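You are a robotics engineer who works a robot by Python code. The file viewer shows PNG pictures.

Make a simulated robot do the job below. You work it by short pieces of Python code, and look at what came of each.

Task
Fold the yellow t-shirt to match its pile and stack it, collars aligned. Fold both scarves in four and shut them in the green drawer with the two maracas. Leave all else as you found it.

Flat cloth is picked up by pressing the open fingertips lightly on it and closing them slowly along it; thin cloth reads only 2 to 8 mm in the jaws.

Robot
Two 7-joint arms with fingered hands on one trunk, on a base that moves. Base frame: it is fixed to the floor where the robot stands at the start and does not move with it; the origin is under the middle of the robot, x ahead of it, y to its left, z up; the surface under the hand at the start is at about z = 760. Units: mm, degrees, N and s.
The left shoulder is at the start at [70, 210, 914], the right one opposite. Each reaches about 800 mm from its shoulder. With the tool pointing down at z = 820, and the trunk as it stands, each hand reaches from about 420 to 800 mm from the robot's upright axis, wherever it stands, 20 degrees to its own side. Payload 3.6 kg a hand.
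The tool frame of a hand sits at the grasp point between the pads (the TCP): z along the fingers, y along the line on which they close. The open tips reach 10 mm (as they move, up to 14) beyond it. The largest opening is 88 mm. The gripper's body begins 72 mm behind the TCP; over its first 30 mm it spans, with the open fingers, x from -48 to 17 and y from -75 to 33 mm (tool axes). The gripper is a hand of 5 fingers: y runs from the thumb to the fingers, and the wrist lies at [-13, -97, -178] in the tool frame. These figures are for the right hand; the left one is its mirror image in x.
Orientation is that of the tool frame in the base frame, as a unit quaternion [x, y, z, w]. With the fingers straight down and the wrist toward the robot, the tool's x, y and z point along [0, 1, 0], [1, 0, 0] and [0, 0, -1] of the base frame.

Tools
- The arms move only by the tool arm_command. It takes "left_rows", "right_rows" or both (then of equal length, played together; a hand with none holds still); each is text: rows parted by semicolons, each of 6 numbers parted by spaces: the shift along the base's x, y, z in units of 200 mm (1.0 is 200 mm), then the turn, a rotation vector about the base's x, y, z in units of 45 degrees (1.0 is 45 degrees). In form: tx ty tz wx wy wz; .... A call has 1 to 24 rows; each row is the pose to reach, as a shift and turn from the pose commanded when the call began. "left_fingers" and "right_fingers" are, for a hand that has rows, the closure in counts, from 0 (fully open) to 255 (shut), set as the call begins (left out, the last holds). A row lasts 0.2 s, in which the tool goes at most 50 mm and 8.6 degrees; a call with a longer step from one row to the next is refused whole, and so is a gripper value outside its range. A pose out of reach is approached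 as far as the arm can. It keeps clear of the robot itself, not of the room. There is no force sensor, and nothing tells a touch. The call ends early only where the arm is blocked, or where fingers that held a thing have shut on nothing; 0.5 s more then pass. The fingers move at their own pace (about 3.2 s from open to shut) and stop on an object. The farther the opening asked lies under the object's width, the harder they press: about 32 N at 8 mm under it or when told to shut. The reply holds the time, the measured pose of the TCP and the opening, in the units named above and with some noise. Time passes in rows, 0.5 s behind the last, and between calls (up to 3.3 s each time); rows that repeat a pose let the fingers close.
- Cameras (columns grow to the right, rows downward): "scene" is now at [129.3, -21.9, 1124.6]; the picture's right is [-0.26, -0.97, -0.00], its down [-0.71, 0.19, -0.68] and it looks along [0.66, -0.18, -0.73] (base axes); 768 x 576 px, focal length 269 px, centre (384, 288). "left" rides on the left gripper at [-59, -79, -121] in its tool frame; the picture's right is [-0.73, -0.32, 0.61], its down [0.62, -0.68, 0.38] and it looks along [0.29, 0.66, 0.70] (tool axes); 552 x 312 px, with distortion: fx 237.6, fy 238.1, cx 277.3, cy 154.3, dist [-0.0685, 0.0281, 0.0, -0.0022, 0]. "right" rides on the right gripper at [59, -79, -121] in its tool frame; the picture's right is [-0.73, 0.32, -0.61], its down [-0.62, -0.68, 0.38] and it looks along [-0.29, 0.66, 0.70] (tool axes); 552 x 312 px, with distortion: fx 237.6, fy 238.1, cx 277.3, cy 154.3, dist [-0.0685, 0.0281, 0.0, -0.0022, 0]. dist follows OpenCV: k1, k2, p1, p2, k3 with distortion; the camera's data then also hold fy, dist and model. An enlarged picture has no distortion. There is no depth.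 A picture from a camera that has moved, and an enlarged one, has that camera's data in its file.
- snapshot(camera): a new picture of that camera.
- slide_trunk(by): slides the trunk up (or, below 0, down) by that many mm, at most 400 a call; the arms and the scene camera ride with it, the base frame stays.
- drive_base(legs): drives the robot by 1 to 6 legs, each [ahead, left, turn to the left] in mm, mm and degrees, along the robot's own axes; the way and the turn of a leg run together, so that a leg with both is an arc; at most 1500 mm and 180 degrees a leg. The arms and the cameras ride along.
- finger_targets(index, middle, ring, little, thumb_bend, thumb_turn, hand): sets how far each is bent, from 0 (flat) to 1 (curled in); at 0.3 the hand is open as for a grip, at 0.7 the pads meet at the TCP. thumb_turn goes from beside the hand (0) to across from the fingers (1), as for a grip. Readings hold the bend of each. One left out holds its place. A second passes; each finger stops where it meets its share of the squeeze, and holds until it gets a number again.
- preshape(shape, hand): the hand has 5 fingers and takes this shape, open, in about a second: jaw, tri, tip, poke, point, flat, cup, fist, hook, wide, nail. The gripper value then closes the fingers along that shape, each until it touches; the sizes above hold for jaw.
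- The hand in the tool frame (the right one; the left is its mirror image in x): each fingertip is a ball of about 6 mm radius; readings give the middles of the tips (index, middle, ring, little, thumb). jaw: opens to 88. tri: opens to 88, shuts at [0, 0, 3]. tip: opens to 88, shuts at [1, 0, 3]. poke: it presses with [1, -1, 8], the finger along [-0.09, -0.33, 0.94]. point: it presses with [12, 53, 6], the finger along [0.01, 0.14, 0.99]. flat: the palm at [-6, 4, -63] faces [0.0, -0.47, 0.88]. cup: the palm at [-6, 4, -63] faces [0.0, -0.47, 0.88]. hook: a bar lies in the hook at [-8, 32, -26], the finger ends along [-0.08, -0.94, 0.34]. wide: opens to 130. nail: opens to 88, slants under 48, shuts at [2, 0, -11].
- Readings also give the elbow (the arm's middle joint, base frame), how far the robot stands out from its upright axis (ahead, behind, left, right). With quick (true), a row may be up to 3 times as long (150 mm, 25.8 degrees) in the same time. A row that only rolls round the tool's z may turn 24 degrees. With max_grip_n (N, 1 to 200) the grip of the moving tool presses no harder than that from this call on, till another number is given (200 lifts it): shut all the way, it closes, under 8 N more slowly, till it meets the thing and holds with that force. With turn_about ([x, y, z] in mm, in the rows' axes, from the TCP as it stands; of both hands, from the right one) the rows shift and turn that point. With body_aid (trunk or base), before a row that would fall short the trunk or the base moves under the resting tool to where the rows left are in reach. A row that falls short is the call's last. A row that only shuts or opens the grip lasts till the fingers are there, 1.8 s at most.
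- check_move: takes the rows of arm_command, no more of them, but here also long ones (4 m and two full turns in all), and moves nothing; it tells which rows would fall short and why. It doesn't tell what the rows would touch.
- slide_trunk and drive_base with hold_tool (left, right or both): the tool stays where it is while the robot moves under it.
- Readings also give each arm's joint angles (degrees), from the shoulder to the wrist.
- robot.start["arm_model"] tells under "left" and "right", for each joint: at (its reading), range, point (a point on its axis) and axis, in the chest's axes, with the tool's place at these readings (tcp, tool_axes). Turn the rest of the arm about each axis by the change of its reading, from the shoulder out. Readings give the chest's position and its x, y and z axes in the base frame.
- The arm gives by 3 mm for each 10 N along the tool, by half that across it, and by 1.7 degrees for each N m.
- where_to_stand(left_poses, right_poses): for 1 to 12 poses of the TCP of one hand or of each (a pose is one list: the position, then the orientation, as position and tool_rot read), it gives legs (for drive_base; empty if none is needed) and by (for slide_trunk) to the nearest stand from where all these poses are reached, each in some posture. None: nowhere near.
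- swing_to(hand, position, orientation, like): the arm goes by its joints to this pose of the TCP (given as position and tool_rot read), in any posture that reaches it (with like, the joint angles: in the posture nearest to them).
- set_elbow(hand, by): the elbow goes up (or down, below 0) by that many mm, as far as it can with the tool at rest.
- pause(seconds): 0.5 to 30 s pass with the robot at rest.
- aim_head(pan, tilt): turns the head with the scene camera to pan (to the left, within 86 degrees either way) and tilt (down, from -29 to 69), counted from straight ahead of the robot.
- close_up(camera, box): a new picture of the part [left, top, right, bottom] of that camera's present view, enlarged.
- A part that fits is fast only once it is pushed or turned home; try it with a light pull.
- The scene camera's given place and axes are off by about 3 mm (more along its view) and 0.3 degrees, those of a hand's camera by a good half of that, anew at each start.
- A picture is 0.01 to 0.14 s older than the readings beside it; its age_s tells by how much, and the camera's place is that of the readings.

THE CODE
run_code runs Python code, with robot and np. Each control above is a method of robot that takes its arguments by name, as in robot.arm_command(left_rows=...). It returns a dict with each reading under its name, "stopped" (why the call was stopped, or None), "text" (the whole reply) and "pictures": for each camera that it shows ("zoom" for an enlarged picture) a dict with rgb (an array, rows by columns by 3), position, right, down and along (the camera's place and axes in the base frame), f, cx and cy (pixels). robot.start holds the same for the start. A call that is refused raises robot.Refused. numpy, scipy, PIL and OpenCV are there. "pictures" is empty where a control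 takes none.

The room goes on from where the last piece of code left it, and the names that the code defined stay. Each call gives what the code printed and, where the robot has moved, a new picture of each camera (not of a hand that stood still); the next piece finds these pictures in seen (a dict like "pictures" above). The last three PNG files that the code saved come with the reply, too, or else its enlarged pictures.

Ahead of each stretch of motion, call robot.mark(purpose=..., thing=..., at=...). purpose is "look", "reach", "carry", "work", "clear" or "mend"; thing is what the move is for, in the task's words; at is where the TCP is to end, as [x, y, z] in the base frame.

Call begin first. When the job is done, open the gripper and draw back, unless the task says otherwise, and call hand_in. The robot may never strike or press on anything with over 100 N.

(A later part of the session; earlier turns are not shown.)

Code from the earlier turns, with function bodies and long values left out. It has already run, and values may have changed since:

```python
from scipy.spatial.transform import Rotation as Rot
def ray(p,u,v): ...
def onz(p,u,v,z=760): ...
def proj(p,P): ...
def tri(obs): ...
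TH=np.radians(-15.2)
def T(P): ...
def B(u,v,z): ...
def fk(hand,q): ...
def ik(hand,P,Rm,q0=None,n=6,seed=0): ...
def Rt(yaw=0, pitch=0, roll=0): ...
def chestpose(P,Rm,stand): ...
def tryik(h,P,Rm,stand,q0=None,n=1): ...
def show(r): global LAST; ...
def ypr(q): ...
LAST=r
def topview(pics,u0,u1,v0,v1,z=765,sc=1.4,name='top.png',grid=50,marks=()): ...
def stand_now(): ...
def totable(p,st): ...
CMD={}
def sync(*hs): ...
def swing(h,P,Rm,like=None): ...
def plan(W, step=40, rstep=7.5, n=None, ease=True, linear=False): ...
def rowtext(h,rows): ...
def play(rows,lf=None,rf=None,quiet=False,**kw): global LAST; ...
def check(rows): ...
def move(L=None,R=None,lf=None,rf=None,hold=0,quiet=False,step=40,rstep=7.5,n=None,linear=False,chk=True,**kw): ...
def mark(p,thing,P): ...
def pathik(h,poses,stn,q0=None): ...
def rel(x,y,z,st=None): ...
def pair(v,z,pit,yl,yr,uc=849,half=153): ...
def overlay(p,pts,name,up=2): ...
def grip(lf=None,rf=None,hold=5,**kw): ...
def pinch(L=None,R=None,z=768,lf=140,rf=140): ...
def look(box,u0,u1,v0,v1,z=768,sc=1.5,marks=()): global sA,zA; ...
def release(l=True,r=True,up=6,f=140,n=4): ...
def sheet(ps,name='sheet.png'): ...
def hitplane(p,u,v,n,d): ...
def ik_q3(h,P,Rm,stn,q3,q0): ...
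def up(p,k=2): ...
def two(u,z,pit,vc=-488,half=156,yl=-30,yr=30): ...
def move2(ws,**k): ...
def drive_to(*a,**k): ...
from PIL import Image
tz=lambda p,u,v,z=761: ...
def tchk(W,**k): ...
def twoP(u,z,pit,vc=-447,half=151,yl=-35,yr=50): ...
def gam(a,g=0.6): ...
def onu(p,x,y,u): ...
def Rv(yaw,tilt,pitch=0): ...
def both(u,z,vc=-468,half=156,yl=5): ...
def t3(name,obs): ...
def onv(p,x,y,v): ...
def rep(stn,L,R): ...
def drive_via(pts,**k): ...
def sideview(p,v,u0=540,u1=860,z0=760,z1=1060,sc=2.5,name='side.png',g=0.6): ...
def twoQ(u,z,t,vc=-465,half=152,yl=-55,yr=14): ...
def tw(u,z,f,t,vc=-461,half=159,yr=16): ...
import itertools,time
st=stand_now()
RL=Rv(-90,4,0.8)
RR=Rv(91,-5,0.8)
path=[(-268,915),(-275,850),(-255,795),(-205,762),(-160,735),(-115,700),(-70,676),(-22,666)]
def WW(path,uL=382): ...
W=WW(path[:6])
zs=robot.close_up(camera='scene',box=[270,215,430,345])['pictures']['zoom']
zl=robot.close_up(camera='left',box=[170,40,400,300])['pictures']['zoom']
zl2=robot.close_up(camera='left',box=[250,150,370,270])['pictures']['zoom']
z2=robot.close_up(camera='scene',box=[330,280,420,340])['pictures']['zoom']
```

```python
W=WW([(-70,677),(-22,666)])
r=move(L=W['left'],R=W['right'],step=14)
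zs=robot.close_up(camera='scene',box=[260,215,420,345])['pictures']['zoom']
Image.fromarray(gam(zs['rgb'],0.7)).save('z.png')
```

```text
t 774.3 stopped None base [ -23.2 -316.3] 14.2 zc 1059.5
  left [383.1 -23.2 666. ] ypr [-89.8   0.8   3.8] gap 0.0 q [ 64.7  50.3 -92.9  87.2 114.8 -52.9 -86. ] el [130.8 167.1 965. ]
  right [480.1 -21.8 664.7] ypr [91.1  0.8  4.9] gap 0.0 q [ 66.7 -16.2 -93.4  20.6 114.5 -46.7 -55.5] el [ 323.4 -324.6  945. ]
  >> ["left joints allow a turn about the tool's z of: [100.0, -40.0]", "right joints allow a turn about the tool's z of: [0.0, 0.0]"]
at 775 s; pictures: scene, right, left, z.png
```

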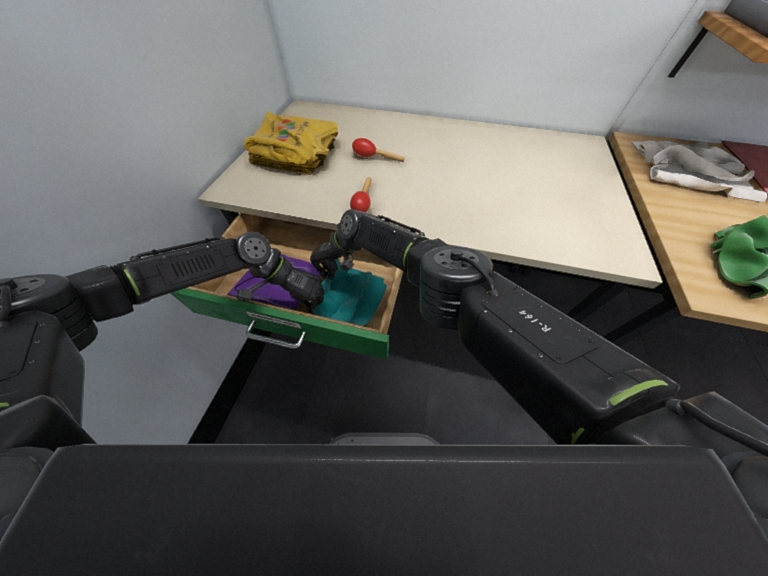

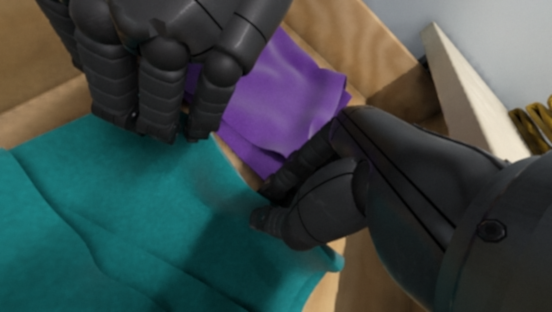

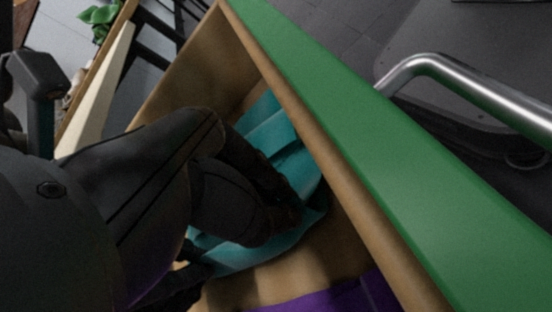

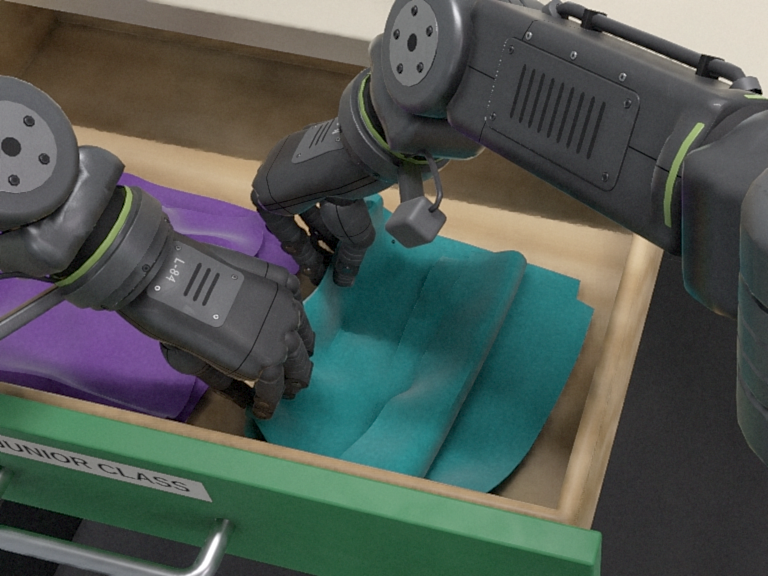

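```python
mark('mend','teal scarf',[430,-120,790])
W=WW([(-55,715),(-92,760),(-118,790)])
r=move(L=W['left'],R=W['right'],step=18)
zs=robot.close_up(camera='scene',box=[280,205,440,335])['pictures']['zoom']
Image.fromarray(gam(zs['rgb'],0.7)).save('z.png')
zr=robot.close_up(camera='right',box=[0,100,360,312])['pictures']['zoom']
Image.fromarray(gam(zr['rgb'],0.55)).resize((1104,630)).save('zr.png')
zl=robot.close_up(camera='left',box=[190,100,420,312])['pictures']['zoom']
Image.fromarray(gam(zl['rgb'],0.5)).resize((1104,630)).save('zl.png')
```

```text
t 777.4 stopped None base [ -23.2 -316.3] 14.2 zc 1059.0
  left [ 382.9 -119.3  789.9] ypr [-89.9   0.8   3.9] gap 0.0 q [ 79.   47.8 -92.6 106.9 108.1 -54.3 -56.5] el [ 158.5  164.2 1015. ]
  right [ 479.5 -118.4  789.4] ypr [91.1  0.9  4.8] gap 0.0 q [ 80.9  17.4 -93.5  76.8 101.9 -47.7 -23.7] el [ 401.  -487.9 1010. ]
  >> ["left joints allow a turn about the tool's z of: [100.0, -100.0]", "right joints allow a turn about the tool's z of: [70.0, -40.0]"]
at 778 s; pictures: scene, right, left, z.png, zr.png, zl.png
```

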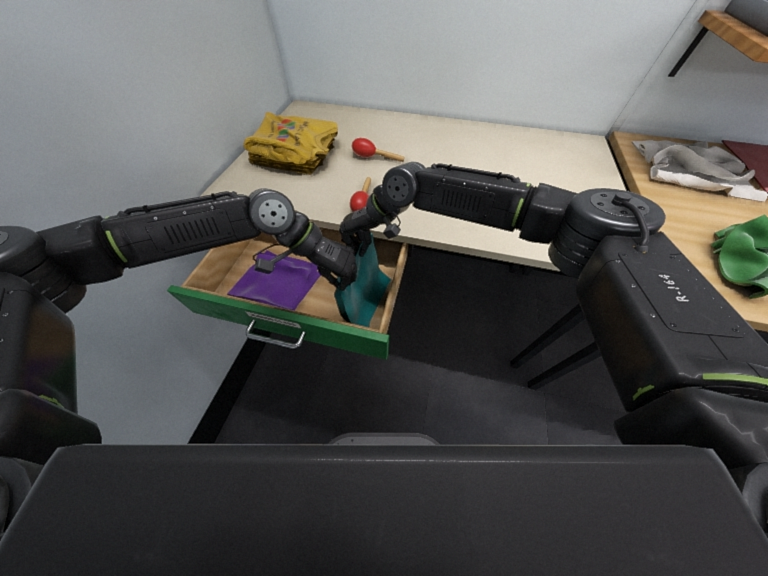

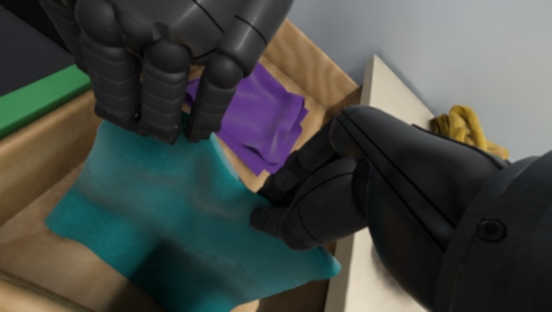

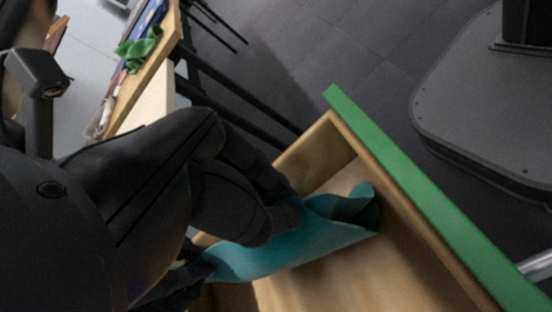

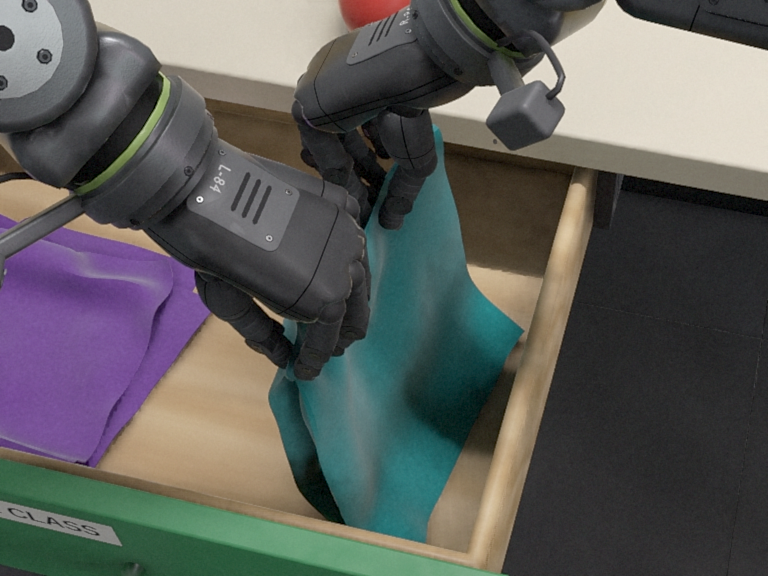

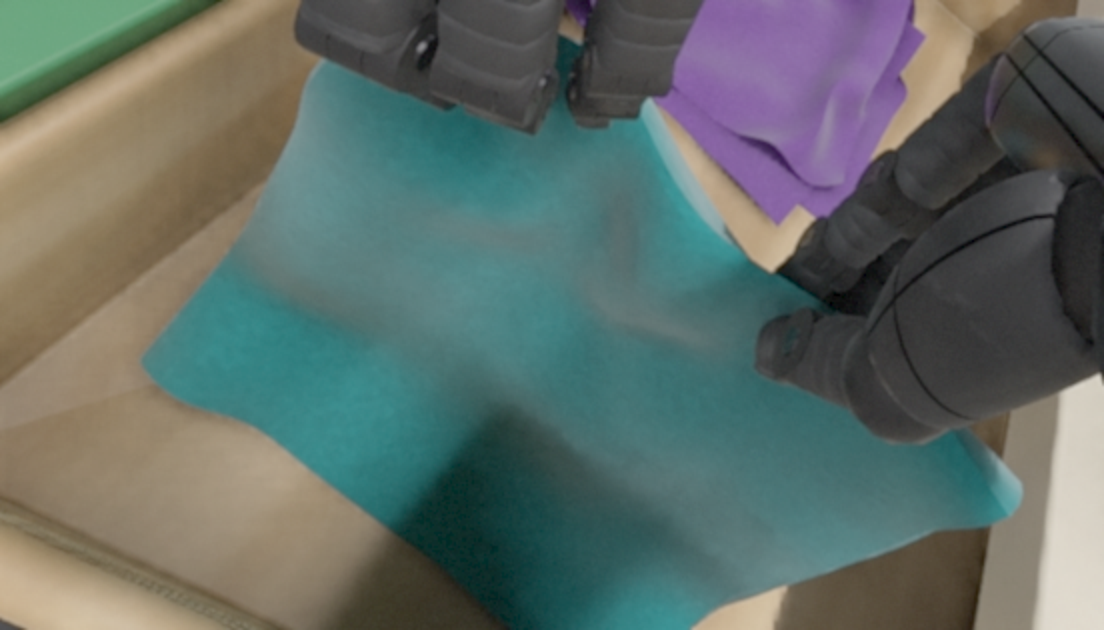

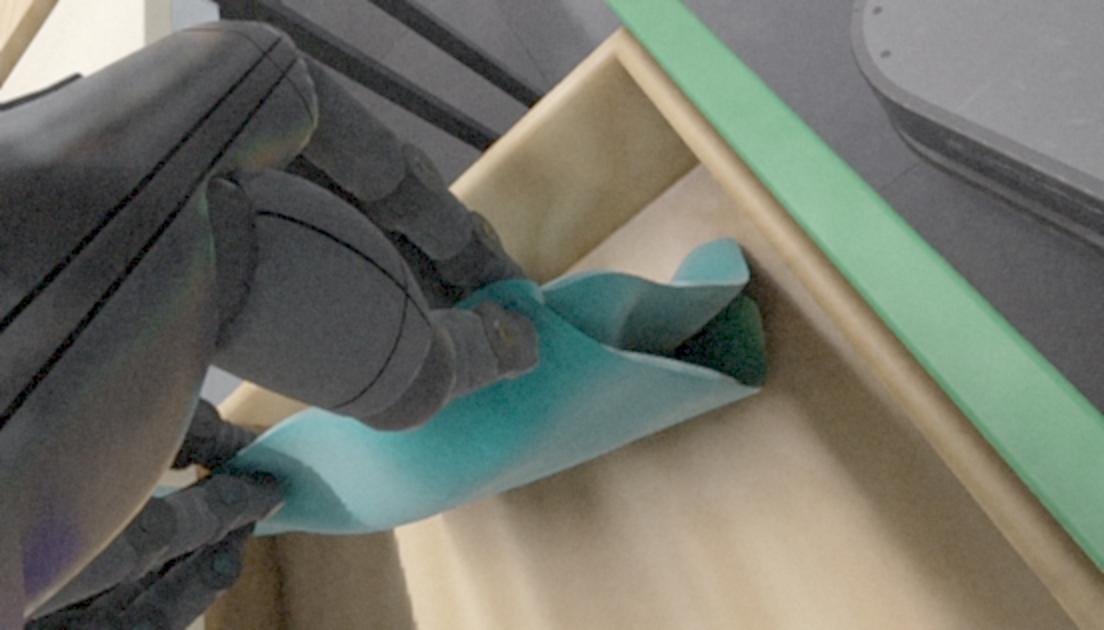

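```python
mark('carry','teal scarf',[430,-14,667])
W=WW([(-75,762),(-40,715),(-14,667)])
print(tchk(W))
r=move(L=W['left'],R=W['right'],step=18)
zs=robot.close_up(camera='scene',box=[260,215,420,345])['pictures']['zoom']
Image.fromarray(gam(zs['rgb'],0.7)).save('z.png')
```

```text
['right hand would fall short: row 6 (row 6: joint 2 at its end (1 is at the shoulder); short by 4.0 mm and 0.0 degrees; the last pose is in reach with the trunk moved by -50.0 mm; with body_aid the robot looks for a place from which the rows are in reach)']
right hand would fall short: row 11 (row 11: joint 2 at its end (1 is at the shoulder); short by 4.0 mm and 0.0 degrees; the last pose is in reach with the trunk moved by -50.0 mm; with body_aid the robot looks for a place from which the rows are in reach)
left fingertips at the last pose, as now bent (base frame): [[362.0, -114.0, 664.0], [375.0, -117.0, 663.0], [388.0, -120.0, 668.0], [400.0, -124.0, 679.0], [370.0, -104.0, 665.0]]
right fingertips at the last pose, as now bent (base frame): [[455.0, -139.0, 664.0], [468.0, -140.0, 664.0], [481.0, -146.0, 664.0], [493.0, -149.0, 674.0], [456.0, -152.0, 665.0]]
Traceback (most recent call last):
  File "code240", line 5, in <module>
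    r=move(L=W['left'],R=W['right'],step=18)
  File "code12", line 70, in move
    print(c['text']);raise RuntimeError('unreachable')
                     ^^^^^^^^^^^^^^^^^^^^^^^^^^^^^^^^^
RuntimeError: unreachable
at 778 s; pictures: scene
```

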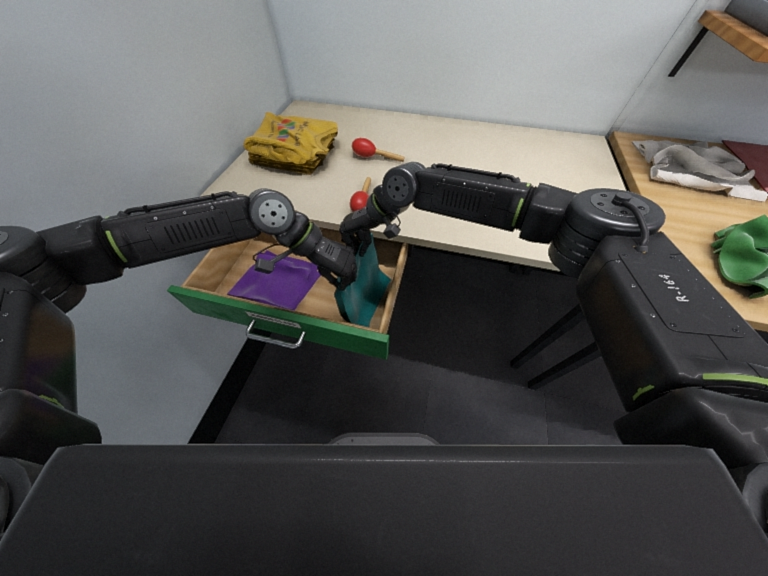

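```python
W=WW([(-75,762),(-40,715),(-14,667)],uL=380)
W['right'][1]=(W['right'][1][0],Rv(91,-5,3));W['right'][2]=(W['right'][2][0],Rv(91,-5,6))
print(tchk(W))
r=move(L=W['left'],R=W['right'],step=18)
zs=robot.close_up(camera='scene',box=[260,215,420,345])['pictures']['zoom']
Image.fromarray(gam(zs['rgb'],0.7)).save('z.png')
```

```text
['every row is in reach']
t 781.0 stopped None base [ -23.2 -316.3] 14.2 zc 1059.4
  left [381.1 -15.1 666.6] ypr [-89.8   0.8   3.8] gap 0.0 q [ 65.1  51.1 -93.4  86.9 115.9 -53.3 -87.4] el [128.  169.5 967. ]
  right [477.6 -13.6 665.8] ypr [90.7  6.1  5.1] gap 0.0 q [ 63.6 -12.9 -84.6  26.4 108.2 -44.1 -56.1] el [ 328.8 -340.7  932. ]
  >> ["left joints allow a turn about the tool's z of: [120.0, -40.0]", "right joints allow a turn about the tool's z of: [0.0, 0.0]"]
at 781 s; pictures: scene, right, left, z.png
```

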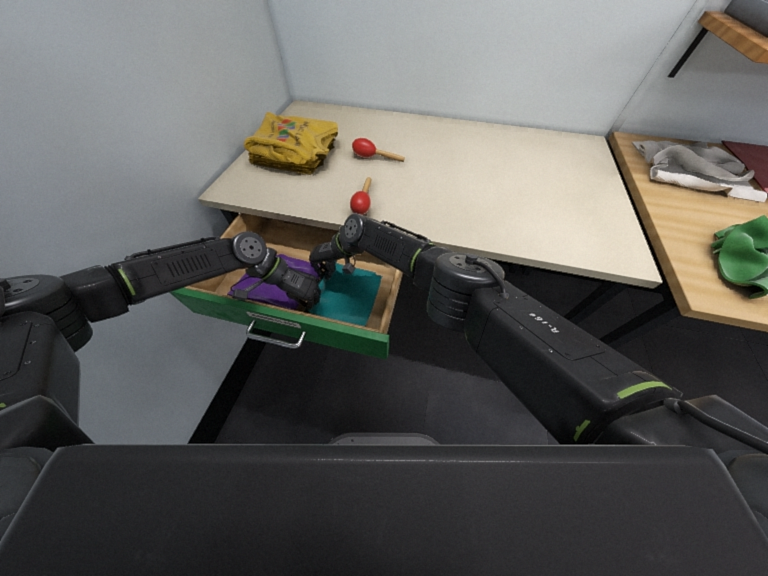

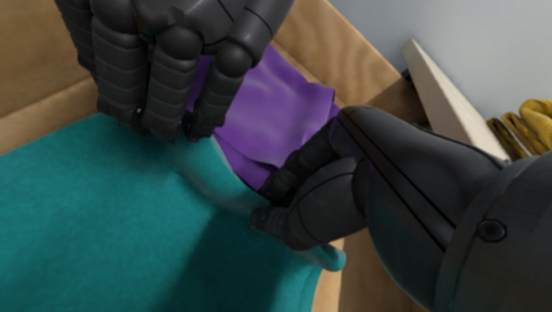

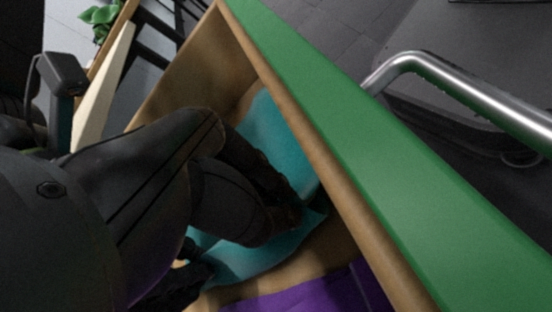

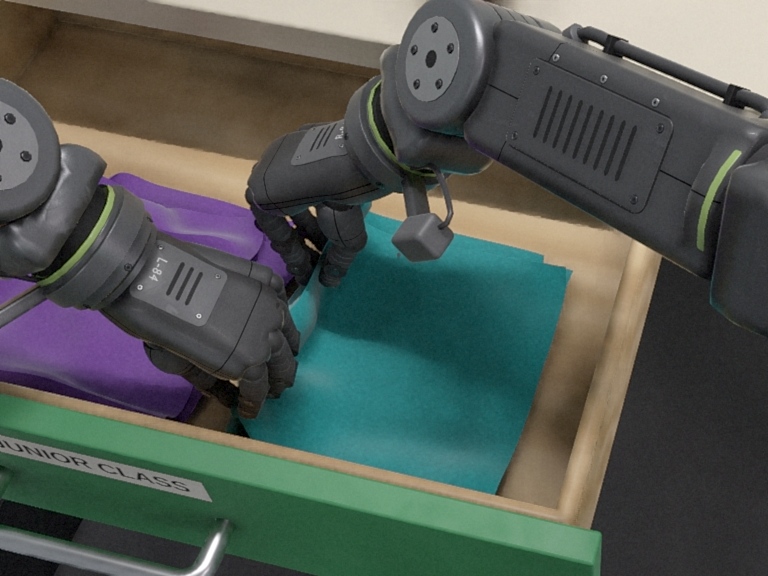

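```python
zm=robot.close_up(camera='scene',box=[320,125,440,215])['pictures']['zoom']
Image.fromarray(zm['rgb']).save('z.png')
```

```text
at 781 s; pictures: z.png
```

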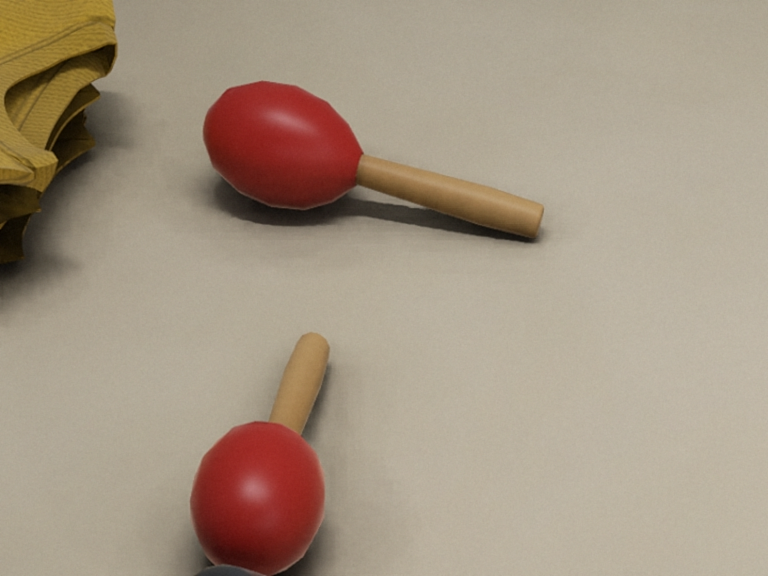

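```python
C=T(zm['position']);f=zm['f'];print(C,f)
h1=tz(zm,258,497,792);h2=tz(zm,276,144,792)
print('r1',134/2/f*np.dot(B(*h1)-np.array(zm['position']),zm['along']))
print('m1 head',h1,'tip',tz(zm,313,345,770),'neck',tz(zm,287,425,785))
print('m2 head',h2,'tip',tz(zm,538,220,770),'neck',tz(zm,360,169,785),'top end',tz(zm,204,128,797))
d=np.dot(B(*h2)-np.array(zm['position']),zm['along']);print('handle dia',34/f*d,38/f*d,'head',124/f*d)
qR=np.array([70,20,-70,80,70,-45,10.]);
poses={'m1':((715,-70,784),Rt(95,0)),'m2':((908,-58,784),Rt(4,30)),'p1':((572,130,666),Rt(0,25)),'p2':((572,-90,666),Rt(0,25))}
res=[]
for u0,v0,hd,zc in itertools.product([60,100],[-200,-130,-60],[0,15,30],[980,1058]):
    stn=(u0,v0,hd,zc);o=[tryik('right',np.array(P,float),Rm,stn,q0=qR) for P,Rm in poses.values()]
    if max(a[0] for a in o)<2: res.append((min(a[2] for a in o),stn,o))
res.sort(key=lambda a:-a[0])
for m,stn,o in res[:6]:
    print(stn,round(m))
    for k,a in zip(poses,o): print('   ',k,a[1].round(),totable(a[3],stn).round())
```

```text
[  98.2 -280.3 1258.3] 1722.1
r1 27.762116764398513
m1 head [650.8 -76.5 792. ] tip [787.8 -59.9 770. ] neck [708.2 -71.6 785. ]
m2 head [912.8  -5.8 792. ] tip [ 915.9 -140.9  770. ] neck [913.1 -49.2 785. ] top end [909.4  30.5 797. ]
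handle dia 17.07445121522922 19.083210181726777 head 62.27152796142422
(100, -60, 30, 1058) 12
    m1 [ 69.  65. -79.  84. 113. -58. -57.] [ 525. -363. 1008.]
    m2 [ 41.  38. -35.  72.  -3. -48.  60.] [ 511. -269.  886.]
    p1 [  1. -11. -29.  95. -62. -68.  64.] [ 257. -131.  760.]
    p2 [-21.  28. -22. 125. -41. -69.  72.] [ 269. -359.  791.]
(60, -130, 30, 1058) 10
    m1 [ 74.  49. -81.  66. 113. -60. -59.] [ 516. -355. 1003.]
    m2 [ 56.  24. -43.  45.  -8. -40.  62.] [ 496. -246.  917.]
    p1 [ 18. -13. -32.  73. -59. -70.  72.] [ 281. -146.  786.]
    p2 [ -8.  14. -22. 114. -43. -67.  62.] [ 243. -342.  758.]
(100, -60, 15, 1058) 9
    m1 [ 77.  39. -86.  67. 115. -62. -62.] [ 507. -343. 1004.]
    m2 [ 60.  18. -57.  50.  -2. -39.  65.] [ 496. -246.  922.]
    p1 [ 10. -14. -44.  82. -58. -68.  68.] [ 265. -137.  773.]
    p2 [ -6.  22. -36. 117. -39. -66.  64.] [ 241. -342.  767.]
(60, -60, 30, 980) 9
    m1 [ 88.  61. -90.  73. 121. -66. -60.] [ 501. -340.  974.]
    m2 [ 61.  43. -54.  65.  12. -48.  60.] [ 509. -266.  880.]
    p1 [  8. -14. -24. 102. -56. -72.  48.] [ 240. -102.  692.]
    p2 [-16.   6.  -3. 134. -30. -65.  36.] [ 189. -264.  680.]
(100, -130, 30, 1058) 7
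    m1 [ 72.  55. -81.  80. 109. -56. -50.] [ 547. -385. 1002.]
    m2 [ 46.  27. -35.  64. -10. -49.  60.] [ 516. -275.  882.]
    p1 [ 12. -16. -33.  78. -64. -72.  71.] [ 289. -149.  780.]
    p2 [-15.  10. -22. 119. -49. -66.  61.] [ 239. -339.  758.]
(60, -60, 30, 1058) 7
    m1 [ 73.  59. -81.  70. 117. -62. -65.] [ 500. -333. 1008.]
    m2 [ 47.  32. -32.  56.  -3. -39.  53.] [ 484. -231.  896.]
    p1 [  7.  -8. -26.  90. -58. -67.  63.] [ 249. -127.  762.]
    p2 [ -9.  40. -31. 121. -33. -74.  82.] [ 306. -375.  814.]
at 781 s; pictures: none, as the robot has not moved
```

```python
def clr(u0,v0,hd):
    pts=[(310,v) for v in np.linspace(-234,294,40)]+[(268,v) for v in np.linspace(-30,94,12)]+[(u,-218) for u in np.linspace(310,600,20)]
    c,s=np.cos(np.radians(hd)),np.sin(np.radians(hd));best=1e9
    for u,v in pts:
        x=(u-u0)*c+(v-v0)*s;y=-(u-u0)*s+(v-v0)*c
        best=min(best,np.hypot(max(x-135,-x-200,0),max(abs(y)-170,0)))
    return best
qL0=np.array([80,30,-85,80,100,-55,-30.]);qR0=np.array([60,25,-45,60,10,-45,50.]);qR1=np.array([80,25,-85,70,110,-60,-50.])
optA=[('left',(712,-69,777),Rt(-83,0),qL0),('right',(914,-66,779),Rt(1,20),qR0)]
optB=[('right',(712,-69,777),Rt(97,0),qR1),('left',(914,-92,777),Rt(1,20),qR0)]
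for name,opt,vs in [('A',optA,[-180,-130,-80]),('B',optB,[-330,-280,-230,-180])]:
    res=[]
    for v0,hd,zc in itertools.product(vs,[-8,0,8,16],[1000,1058]):
        u0=200
        while clr(u0,v0,hd)<32: u0-=5
        stn=(u0,v0,hd,zc);o=[tryik(h,np.array(P,float),Rm,stn,q0=q0) for h,P,Rm,q0 in opt]
        if max(a[0] for a in o)<2: res.append((min(a[2] for a in o),stn,o))
    res.sort(key=lambda a:-a[0])
    for m,stn,o in res[:5]:
        print(name,stn,round(m))
        for a in o: print('   ',a[1].round(),totable(a[3],stn).round())
```

```text
A (105, -80, 8, 1000) 12
    [ 84.   1. -86.  40. 114. -66. -59.] [449. 155. 970.]
    [ 79.  -5. -71.  14.  31. -36.  46.] [ 491. -183.  953.]
A (120, -180, 16, 1000) 9
    [ 85.  -0. -89.  35. 120. -72. -70.] [429.  98. 974.]
    [ 78.  -1. -74.  24.  23. -46.  60.] [ 523. -247.  945.]
B (145, -280, 8, 1000) 16
    [ 83.  -7. -84.  35. 110. -64. -54.] [ 528. -369.  968.]
    [ 75.   7. -71.  37.  38. -37.  36.] [479. -10. 931.]
B (145, -280, 8, 1058) 12
    [ 77. -11. -80.  27. 105. -62. -61.] [ 515. -351.  995.]
    [ 71.   1. -70.  23.  38. -27.  32.] [478. -44. 971.]
B (160, -330, 16, 1000) 10
    [ 83.   1. -85.  46. 106. -60. -43.] [ 569. -404.  966.]
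    [ 79.  -8. -74.  12.  63. -27.  10.] [471. -93. 954.]
at 781 s; pictures: none, as the robot has not moved
```

```python
def base_now():
    x,y,h=LAST['robot x, y, heading'];p=T([x,y,0]);return (p[0],p[1],h-np.degrees(TH))
def before(P,Rm,S2):
    S1=base_now();Rz=Rot.from_euler('z',S1[2]-S2[2],degrees=True).as_matrix()
    return Rz@(np.array(P,float)-[S2[0],S2[1],0])+[S1[0],S1[1],0],Rz@Rm
S2=(140,-280,8)
Lw=before((620,110,900),Rt(-15,15),S2);Rw=before((700,-72,868),Rt(97,0),S2)
print(Lw[0],Rw[0])
WL=[((380,-14,710),RL),((385,0,790),RL),((415,70,870),Rt(-55,8)),Lw]
WR=[((477,-14,710),Rv(91,-5,6)),((484,-25,790),Rv(92,-4,4)),((515,-48,850),Rt(100,0)),Rw]
print(tchk({'left':WL,'right':WR}))
mark('clear','teal scarf',Rw[0])
grip(lf=175,rf=175,hold=3,quiet=True)
r=move(L=WL,R=WR,lf=120,rf=120,step=35)
look(None,320,600,-230,290,z=648,sc=1.9)
```

```text
[411.9 123.2 900. ] [511.1 -49.1 868. ]
['every row is in reach']
t 787.8 stopped None base [ -23.2 -316.3] 14.2 zc 1059.1
  left [413.1 122.2 899.8] ypr [-8.9 15.   0. ] gap 45.1 q [ 84.4  82.  -85.9 114.3  76.7 -38.   15. ] el [ -11.2  216.6 1054. ]
  right [511.5 -49.9 867.8] ypr [103.   -0.1   0.3] gap 45.9 q [ 85.7  -1.5 -83.   47.1 107.8 -64.9 -45.8] el [ 383.4 -389.1 1040. ]
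  >> ["left joints allow a turn about the tool's z of: [90.0, -60.0]", "right joints allow a turn about the tool's z of: [120.0, -10.0]"]
at 788 s; pictures: scene, right, left, top.png, z.png
```

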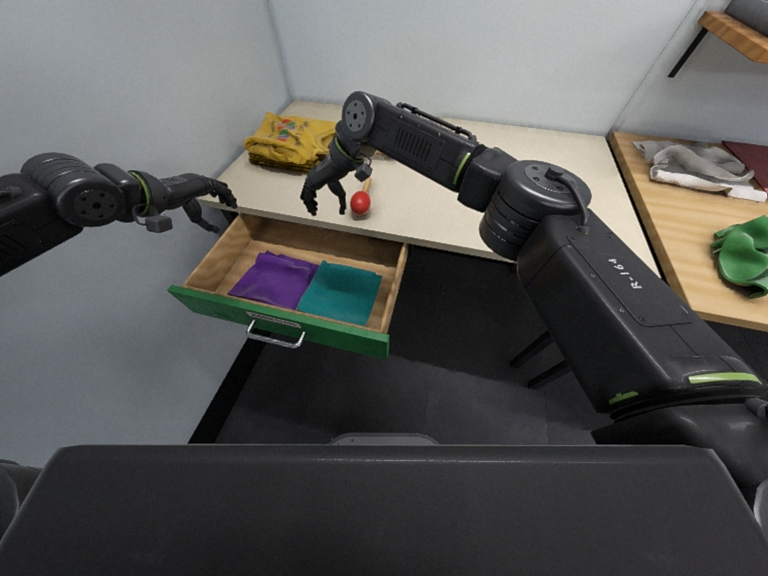

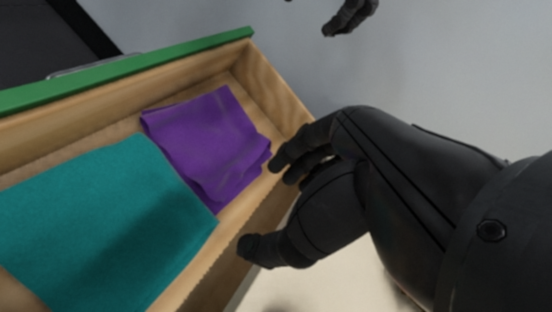

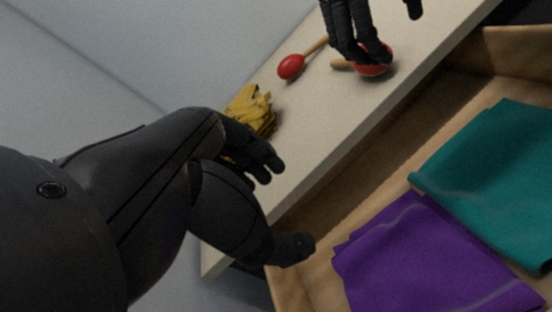

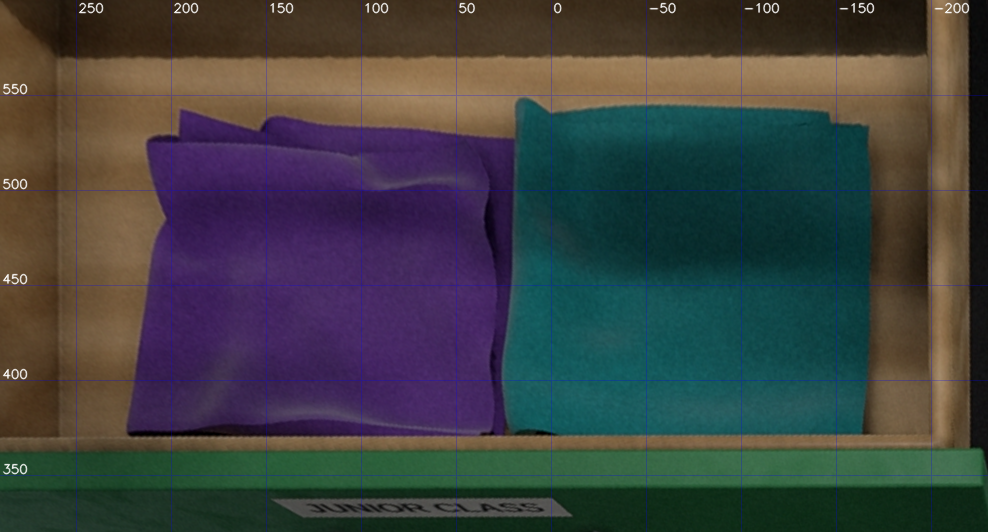

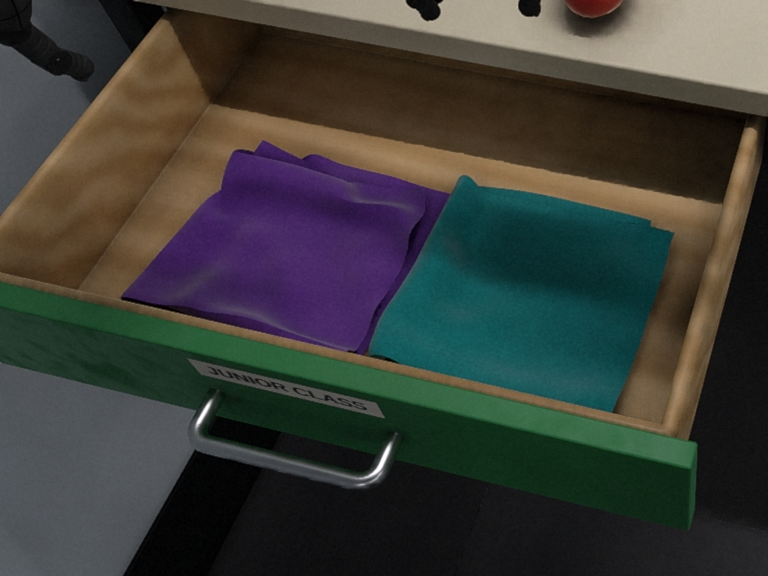

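```python
mark('reach','maraca',[712,-69,777])
r=drive_via([(146,-280,8)])
print(CMD['left'][0],CMD['right'][0])
zm2=robot.close_up(camera='scene',box=[230,150,390,300])['pictures']['zoom']
Image.fromarray(zm2['rgb']).save('z.png')
print(tchk({'right':[((712,-69,820),Rt(97,0)),((712,-69,777),Rt(97,0))]}))
```

```text
t 790.0 stopped None base [ 149.7 -274.9] 7.8 zc 1059.1
  left [629.4 109.6 899.7] ypr [-15.2  14.9   0.1] gap 45.1 q [ 84.4  82.  -85.9 114.3  76.8 -38.   14.9] el [ 218.4  249.  1054. ]
  right [708.3 -72.2 868.1] ypr [96.8 -0.1  0.2] gap 45.9 q [ 85.8  -1.5 -83.   47.2 107.7 -64.8 -45.8] el [ 544.6 -395.  1040. ]
[629.4 109.6 899.7] [708.3 -72.2 868.1]
['every row is in reach']
at 790 s; pictures: scene, right, left, z.png
```

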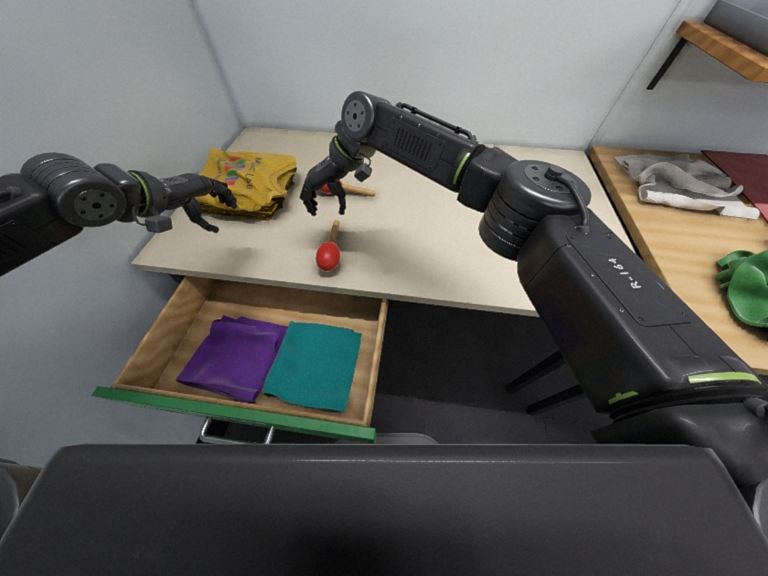

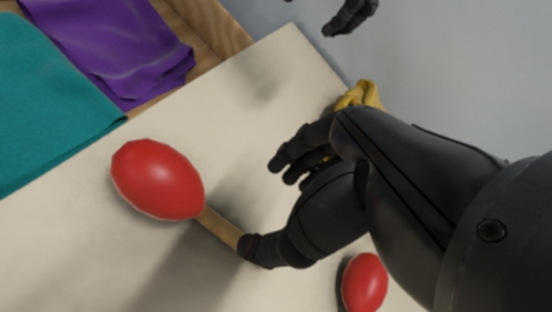

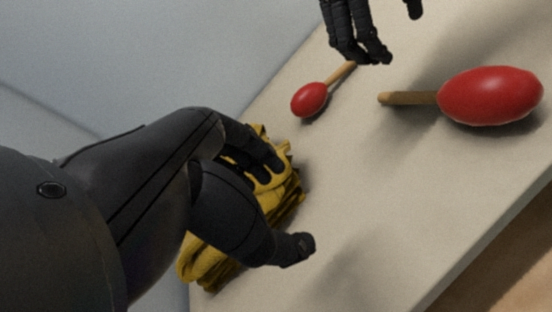

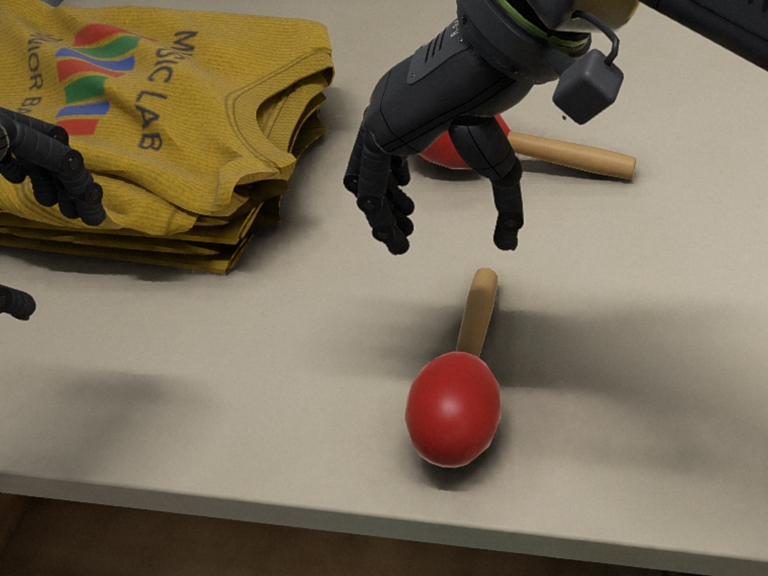

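```python
pl,pr=seen['left'],seen['right']
t3('m1 head',[(zm2,453,409),(pl,490,96),(pr,157,180)])
t3('m1 neck',[(pl,438,97),(pr,200,213)])
t3('m1 tip',[(zm2,487,275),(pl,381,99)])
t3('m2 head',[(pl,309,100),(zm,276,144)])
t3('m2 neck',[(pl,326,83),(zm,360,169),(zm2,510,141)])
t3('m2 tip',[(zm,538,220),(zm2,633,169)]);print(tz(zm2,633,169,770))
```

```text
m1 head [647.8 -76.7 787.2] [4.8 3.8 2.2]
m1 neck [695.3 -70.6 776.3] [1.6 1.6]
m1 tip [790.4 -58.7 762.7] [3.2 3.2]
m2 head [915.5  -4.7 787.2] [2.9 2.9]
m2 neck [913.  -49.6 784.1] [2. 1. 1.]
m2 tip [ 906.3 -142.5  775.7] [0. 0.]
[ 913.8 -141.1  770. ]
at 790 s; pictures: none, as the robot has not moved
```

```python
r=move(R=[((714,-68.5,825),Rt(97,0)),((714,-68.5,776),Rt(97,0))],step=22,quiet=True)
r=grip(rf=255,hold=9,max_grip_n=20)
print(r['right_fingertips'],r['right_bend'])
```

```text
t 795.5 stopped None base [ 149.7 -274.9] 7.8 zc 1059.1
  left [629.8 109.8 899.5] ypr [-15.2  14.9   0.1] gap 45.1 q [ 84.4  82.  -85.9 114.2  76.8 -38.   14.9] el [ 218.4  249.  1054. ]
  right [714.7 -68.2 775.3] ypr [96.8 -0.1  0.2] gap 1.4 q [ 76.3  -7.2 -82.1  34.7 104.8 -60.9 -56.6] el [ 528.8 -367.2  992. ]
  >> ["right joints allow a turn about the tool's z of: [120.0, 0.0]"]
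[[5.9, 2.9, 3.6], [-8.4, 2.0, 0.4], [-22.8, 2.0, -1.0], [-37.2, 1.9, -9.7], [-0.4, 0.6, -1.8]] [0.7, 0.72, 0.72, 0.71, 0.73, 1.0]
at 796 s; pictures: scene, right
```

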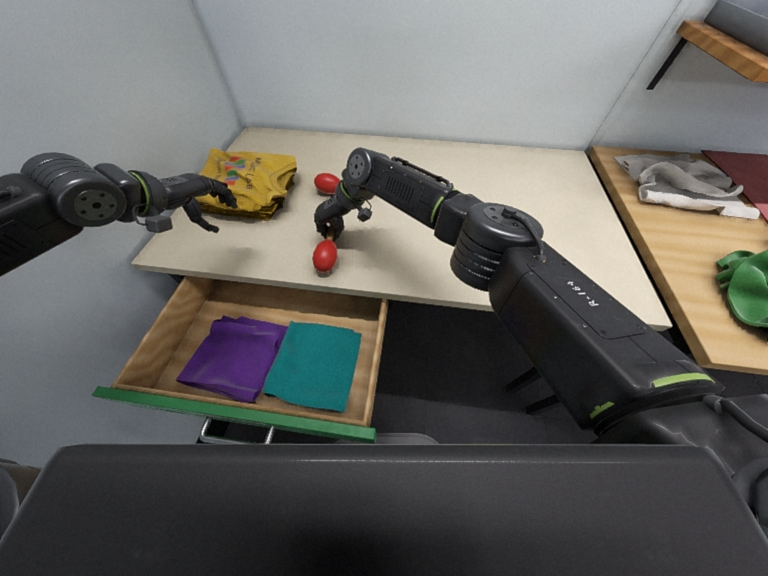

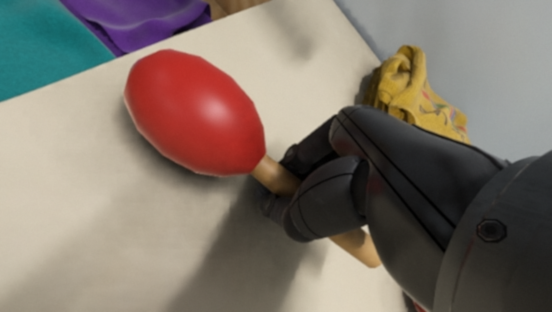

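```python
zs=robot.close_up(camera='scene',box=[285,195,385,285])['pictures']['zoom']
Image.fromarray(gam(zs['rgb'],0.6)).save('z.png')
zr=robot.close_up(camera='right',box=[100,30,420,300])['pictures']['zoom']
Image.fromarray(gam(zr['rgb'],0.55)).resize((1104,630)).save('zr.png')
zl=robot.close_up(camera='left',box=[330,0,552,150])['pictures']['zoom']
Image.fromarray(gam(zl['rgb'],0.55)).resize((1104,630)).save('zl.png')
```

```text
at 796 s; pictures: z.png, zr.png, zl.png
```

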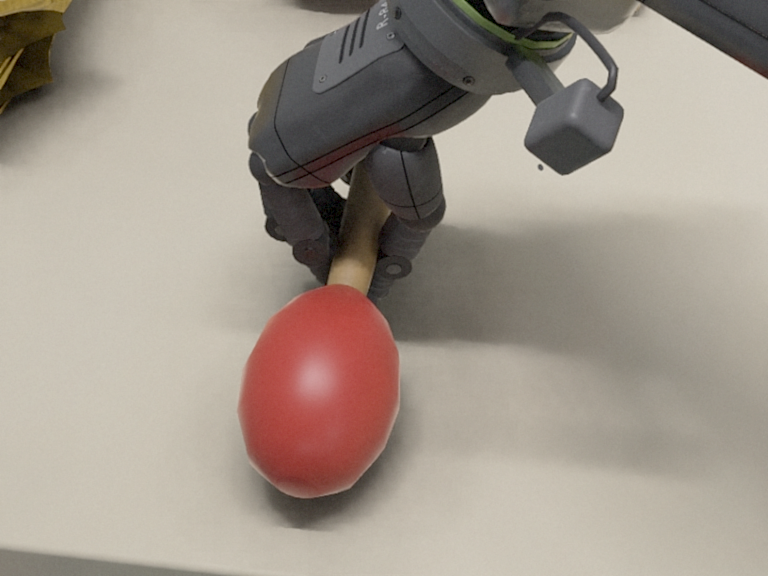

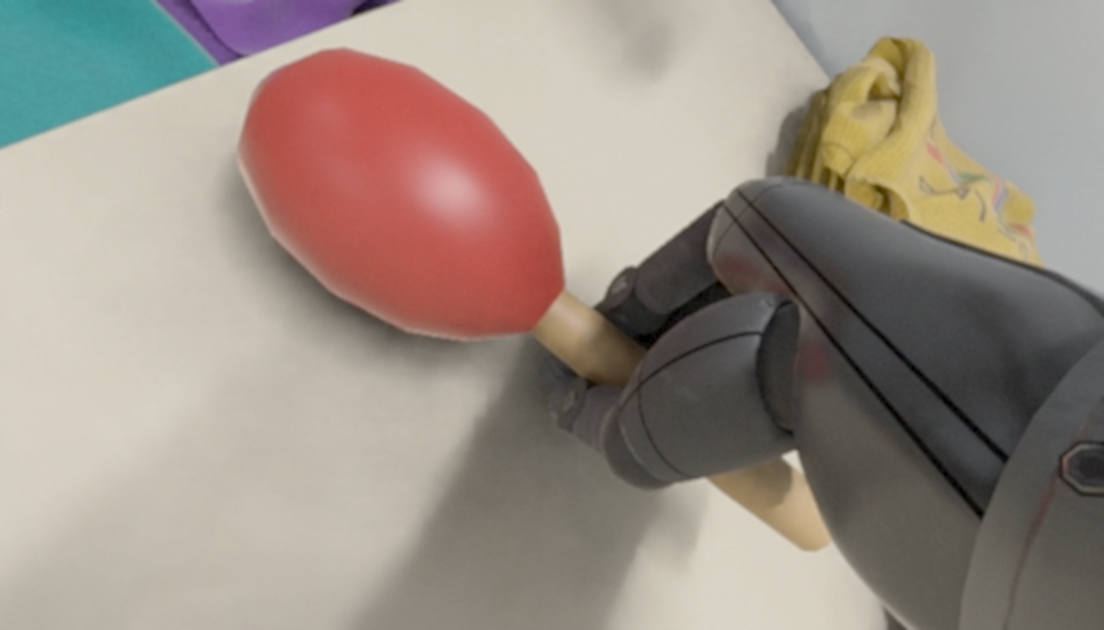

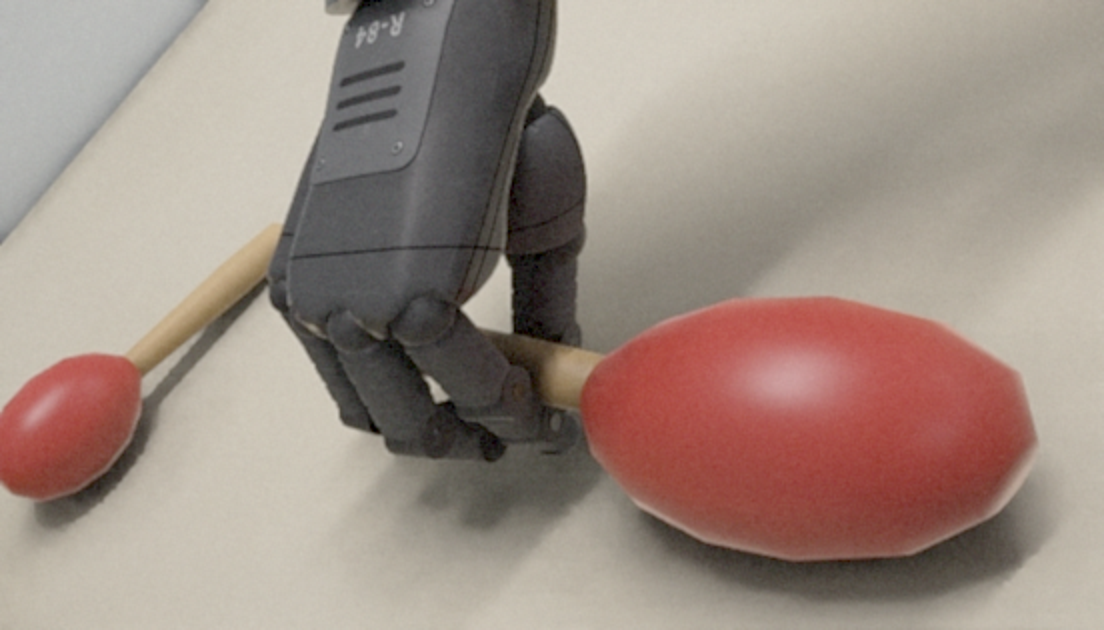

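```python
mark('mend','maraca',[714,-68.5,783])
r=grip(rf=165,hold=5,quiet=True)
r=move(R=[((714,-68.5,783),Rv(97,-5,0))],n=2)
print(r['right_fingertips'])
zs=robot.close_up(camera='scene',box=[285,195,385,285])['pictures']['zoom']
Image.fromarray(gam(zs['rgb'],0.6)).save('z.png')
zr=robot.close_up(camera='right',box=[100,30,420,300])['pictures']['zoom']
Image.fromarray(gam(zr['rgb'],0.55)).resize((1104,630)).save('zr.png')
zl=robot.close_up(camera='left',box=[330,0,552,150])['pictures']['zoom']
Image.fromarray(gam(zl['rgb'],0.55)).resize((1104,630)).save('zl.png')
```

```text
t 799.3 stopped None base [ 149.7 -274.9] 7.8 zc 1059.1
  left [629.8 109.8 899.5] ypr [-15.2  14.9   0.1] gap 45.1 q [ 84.4  82.  -85.9 114.3  76.8 -38.   15. ] el [ 218.4  249.  1054. ]
  right [714.6 -68.3 782.1] ypr [96.8  0.8  5.1] gap 31.5 q [ 77.5 -14.3 -78.4  18.6 108.6 -67.9 -64. ] el [ 515.2 -332.5 1002. ]
  >> ["right joints allow a turn about the tool's z of: [120.0, 0.0]"]
[[5.3, 22.7, 4.2], [-8.7, 20.6, 3.7], [-22.5, 22.5, 1.4], [-35.5, 24.5, -10.4], [0.2, -22.4, 1.5]]
at 799 s; pictures: scene, right, z.png, zr.png, zl.png
```

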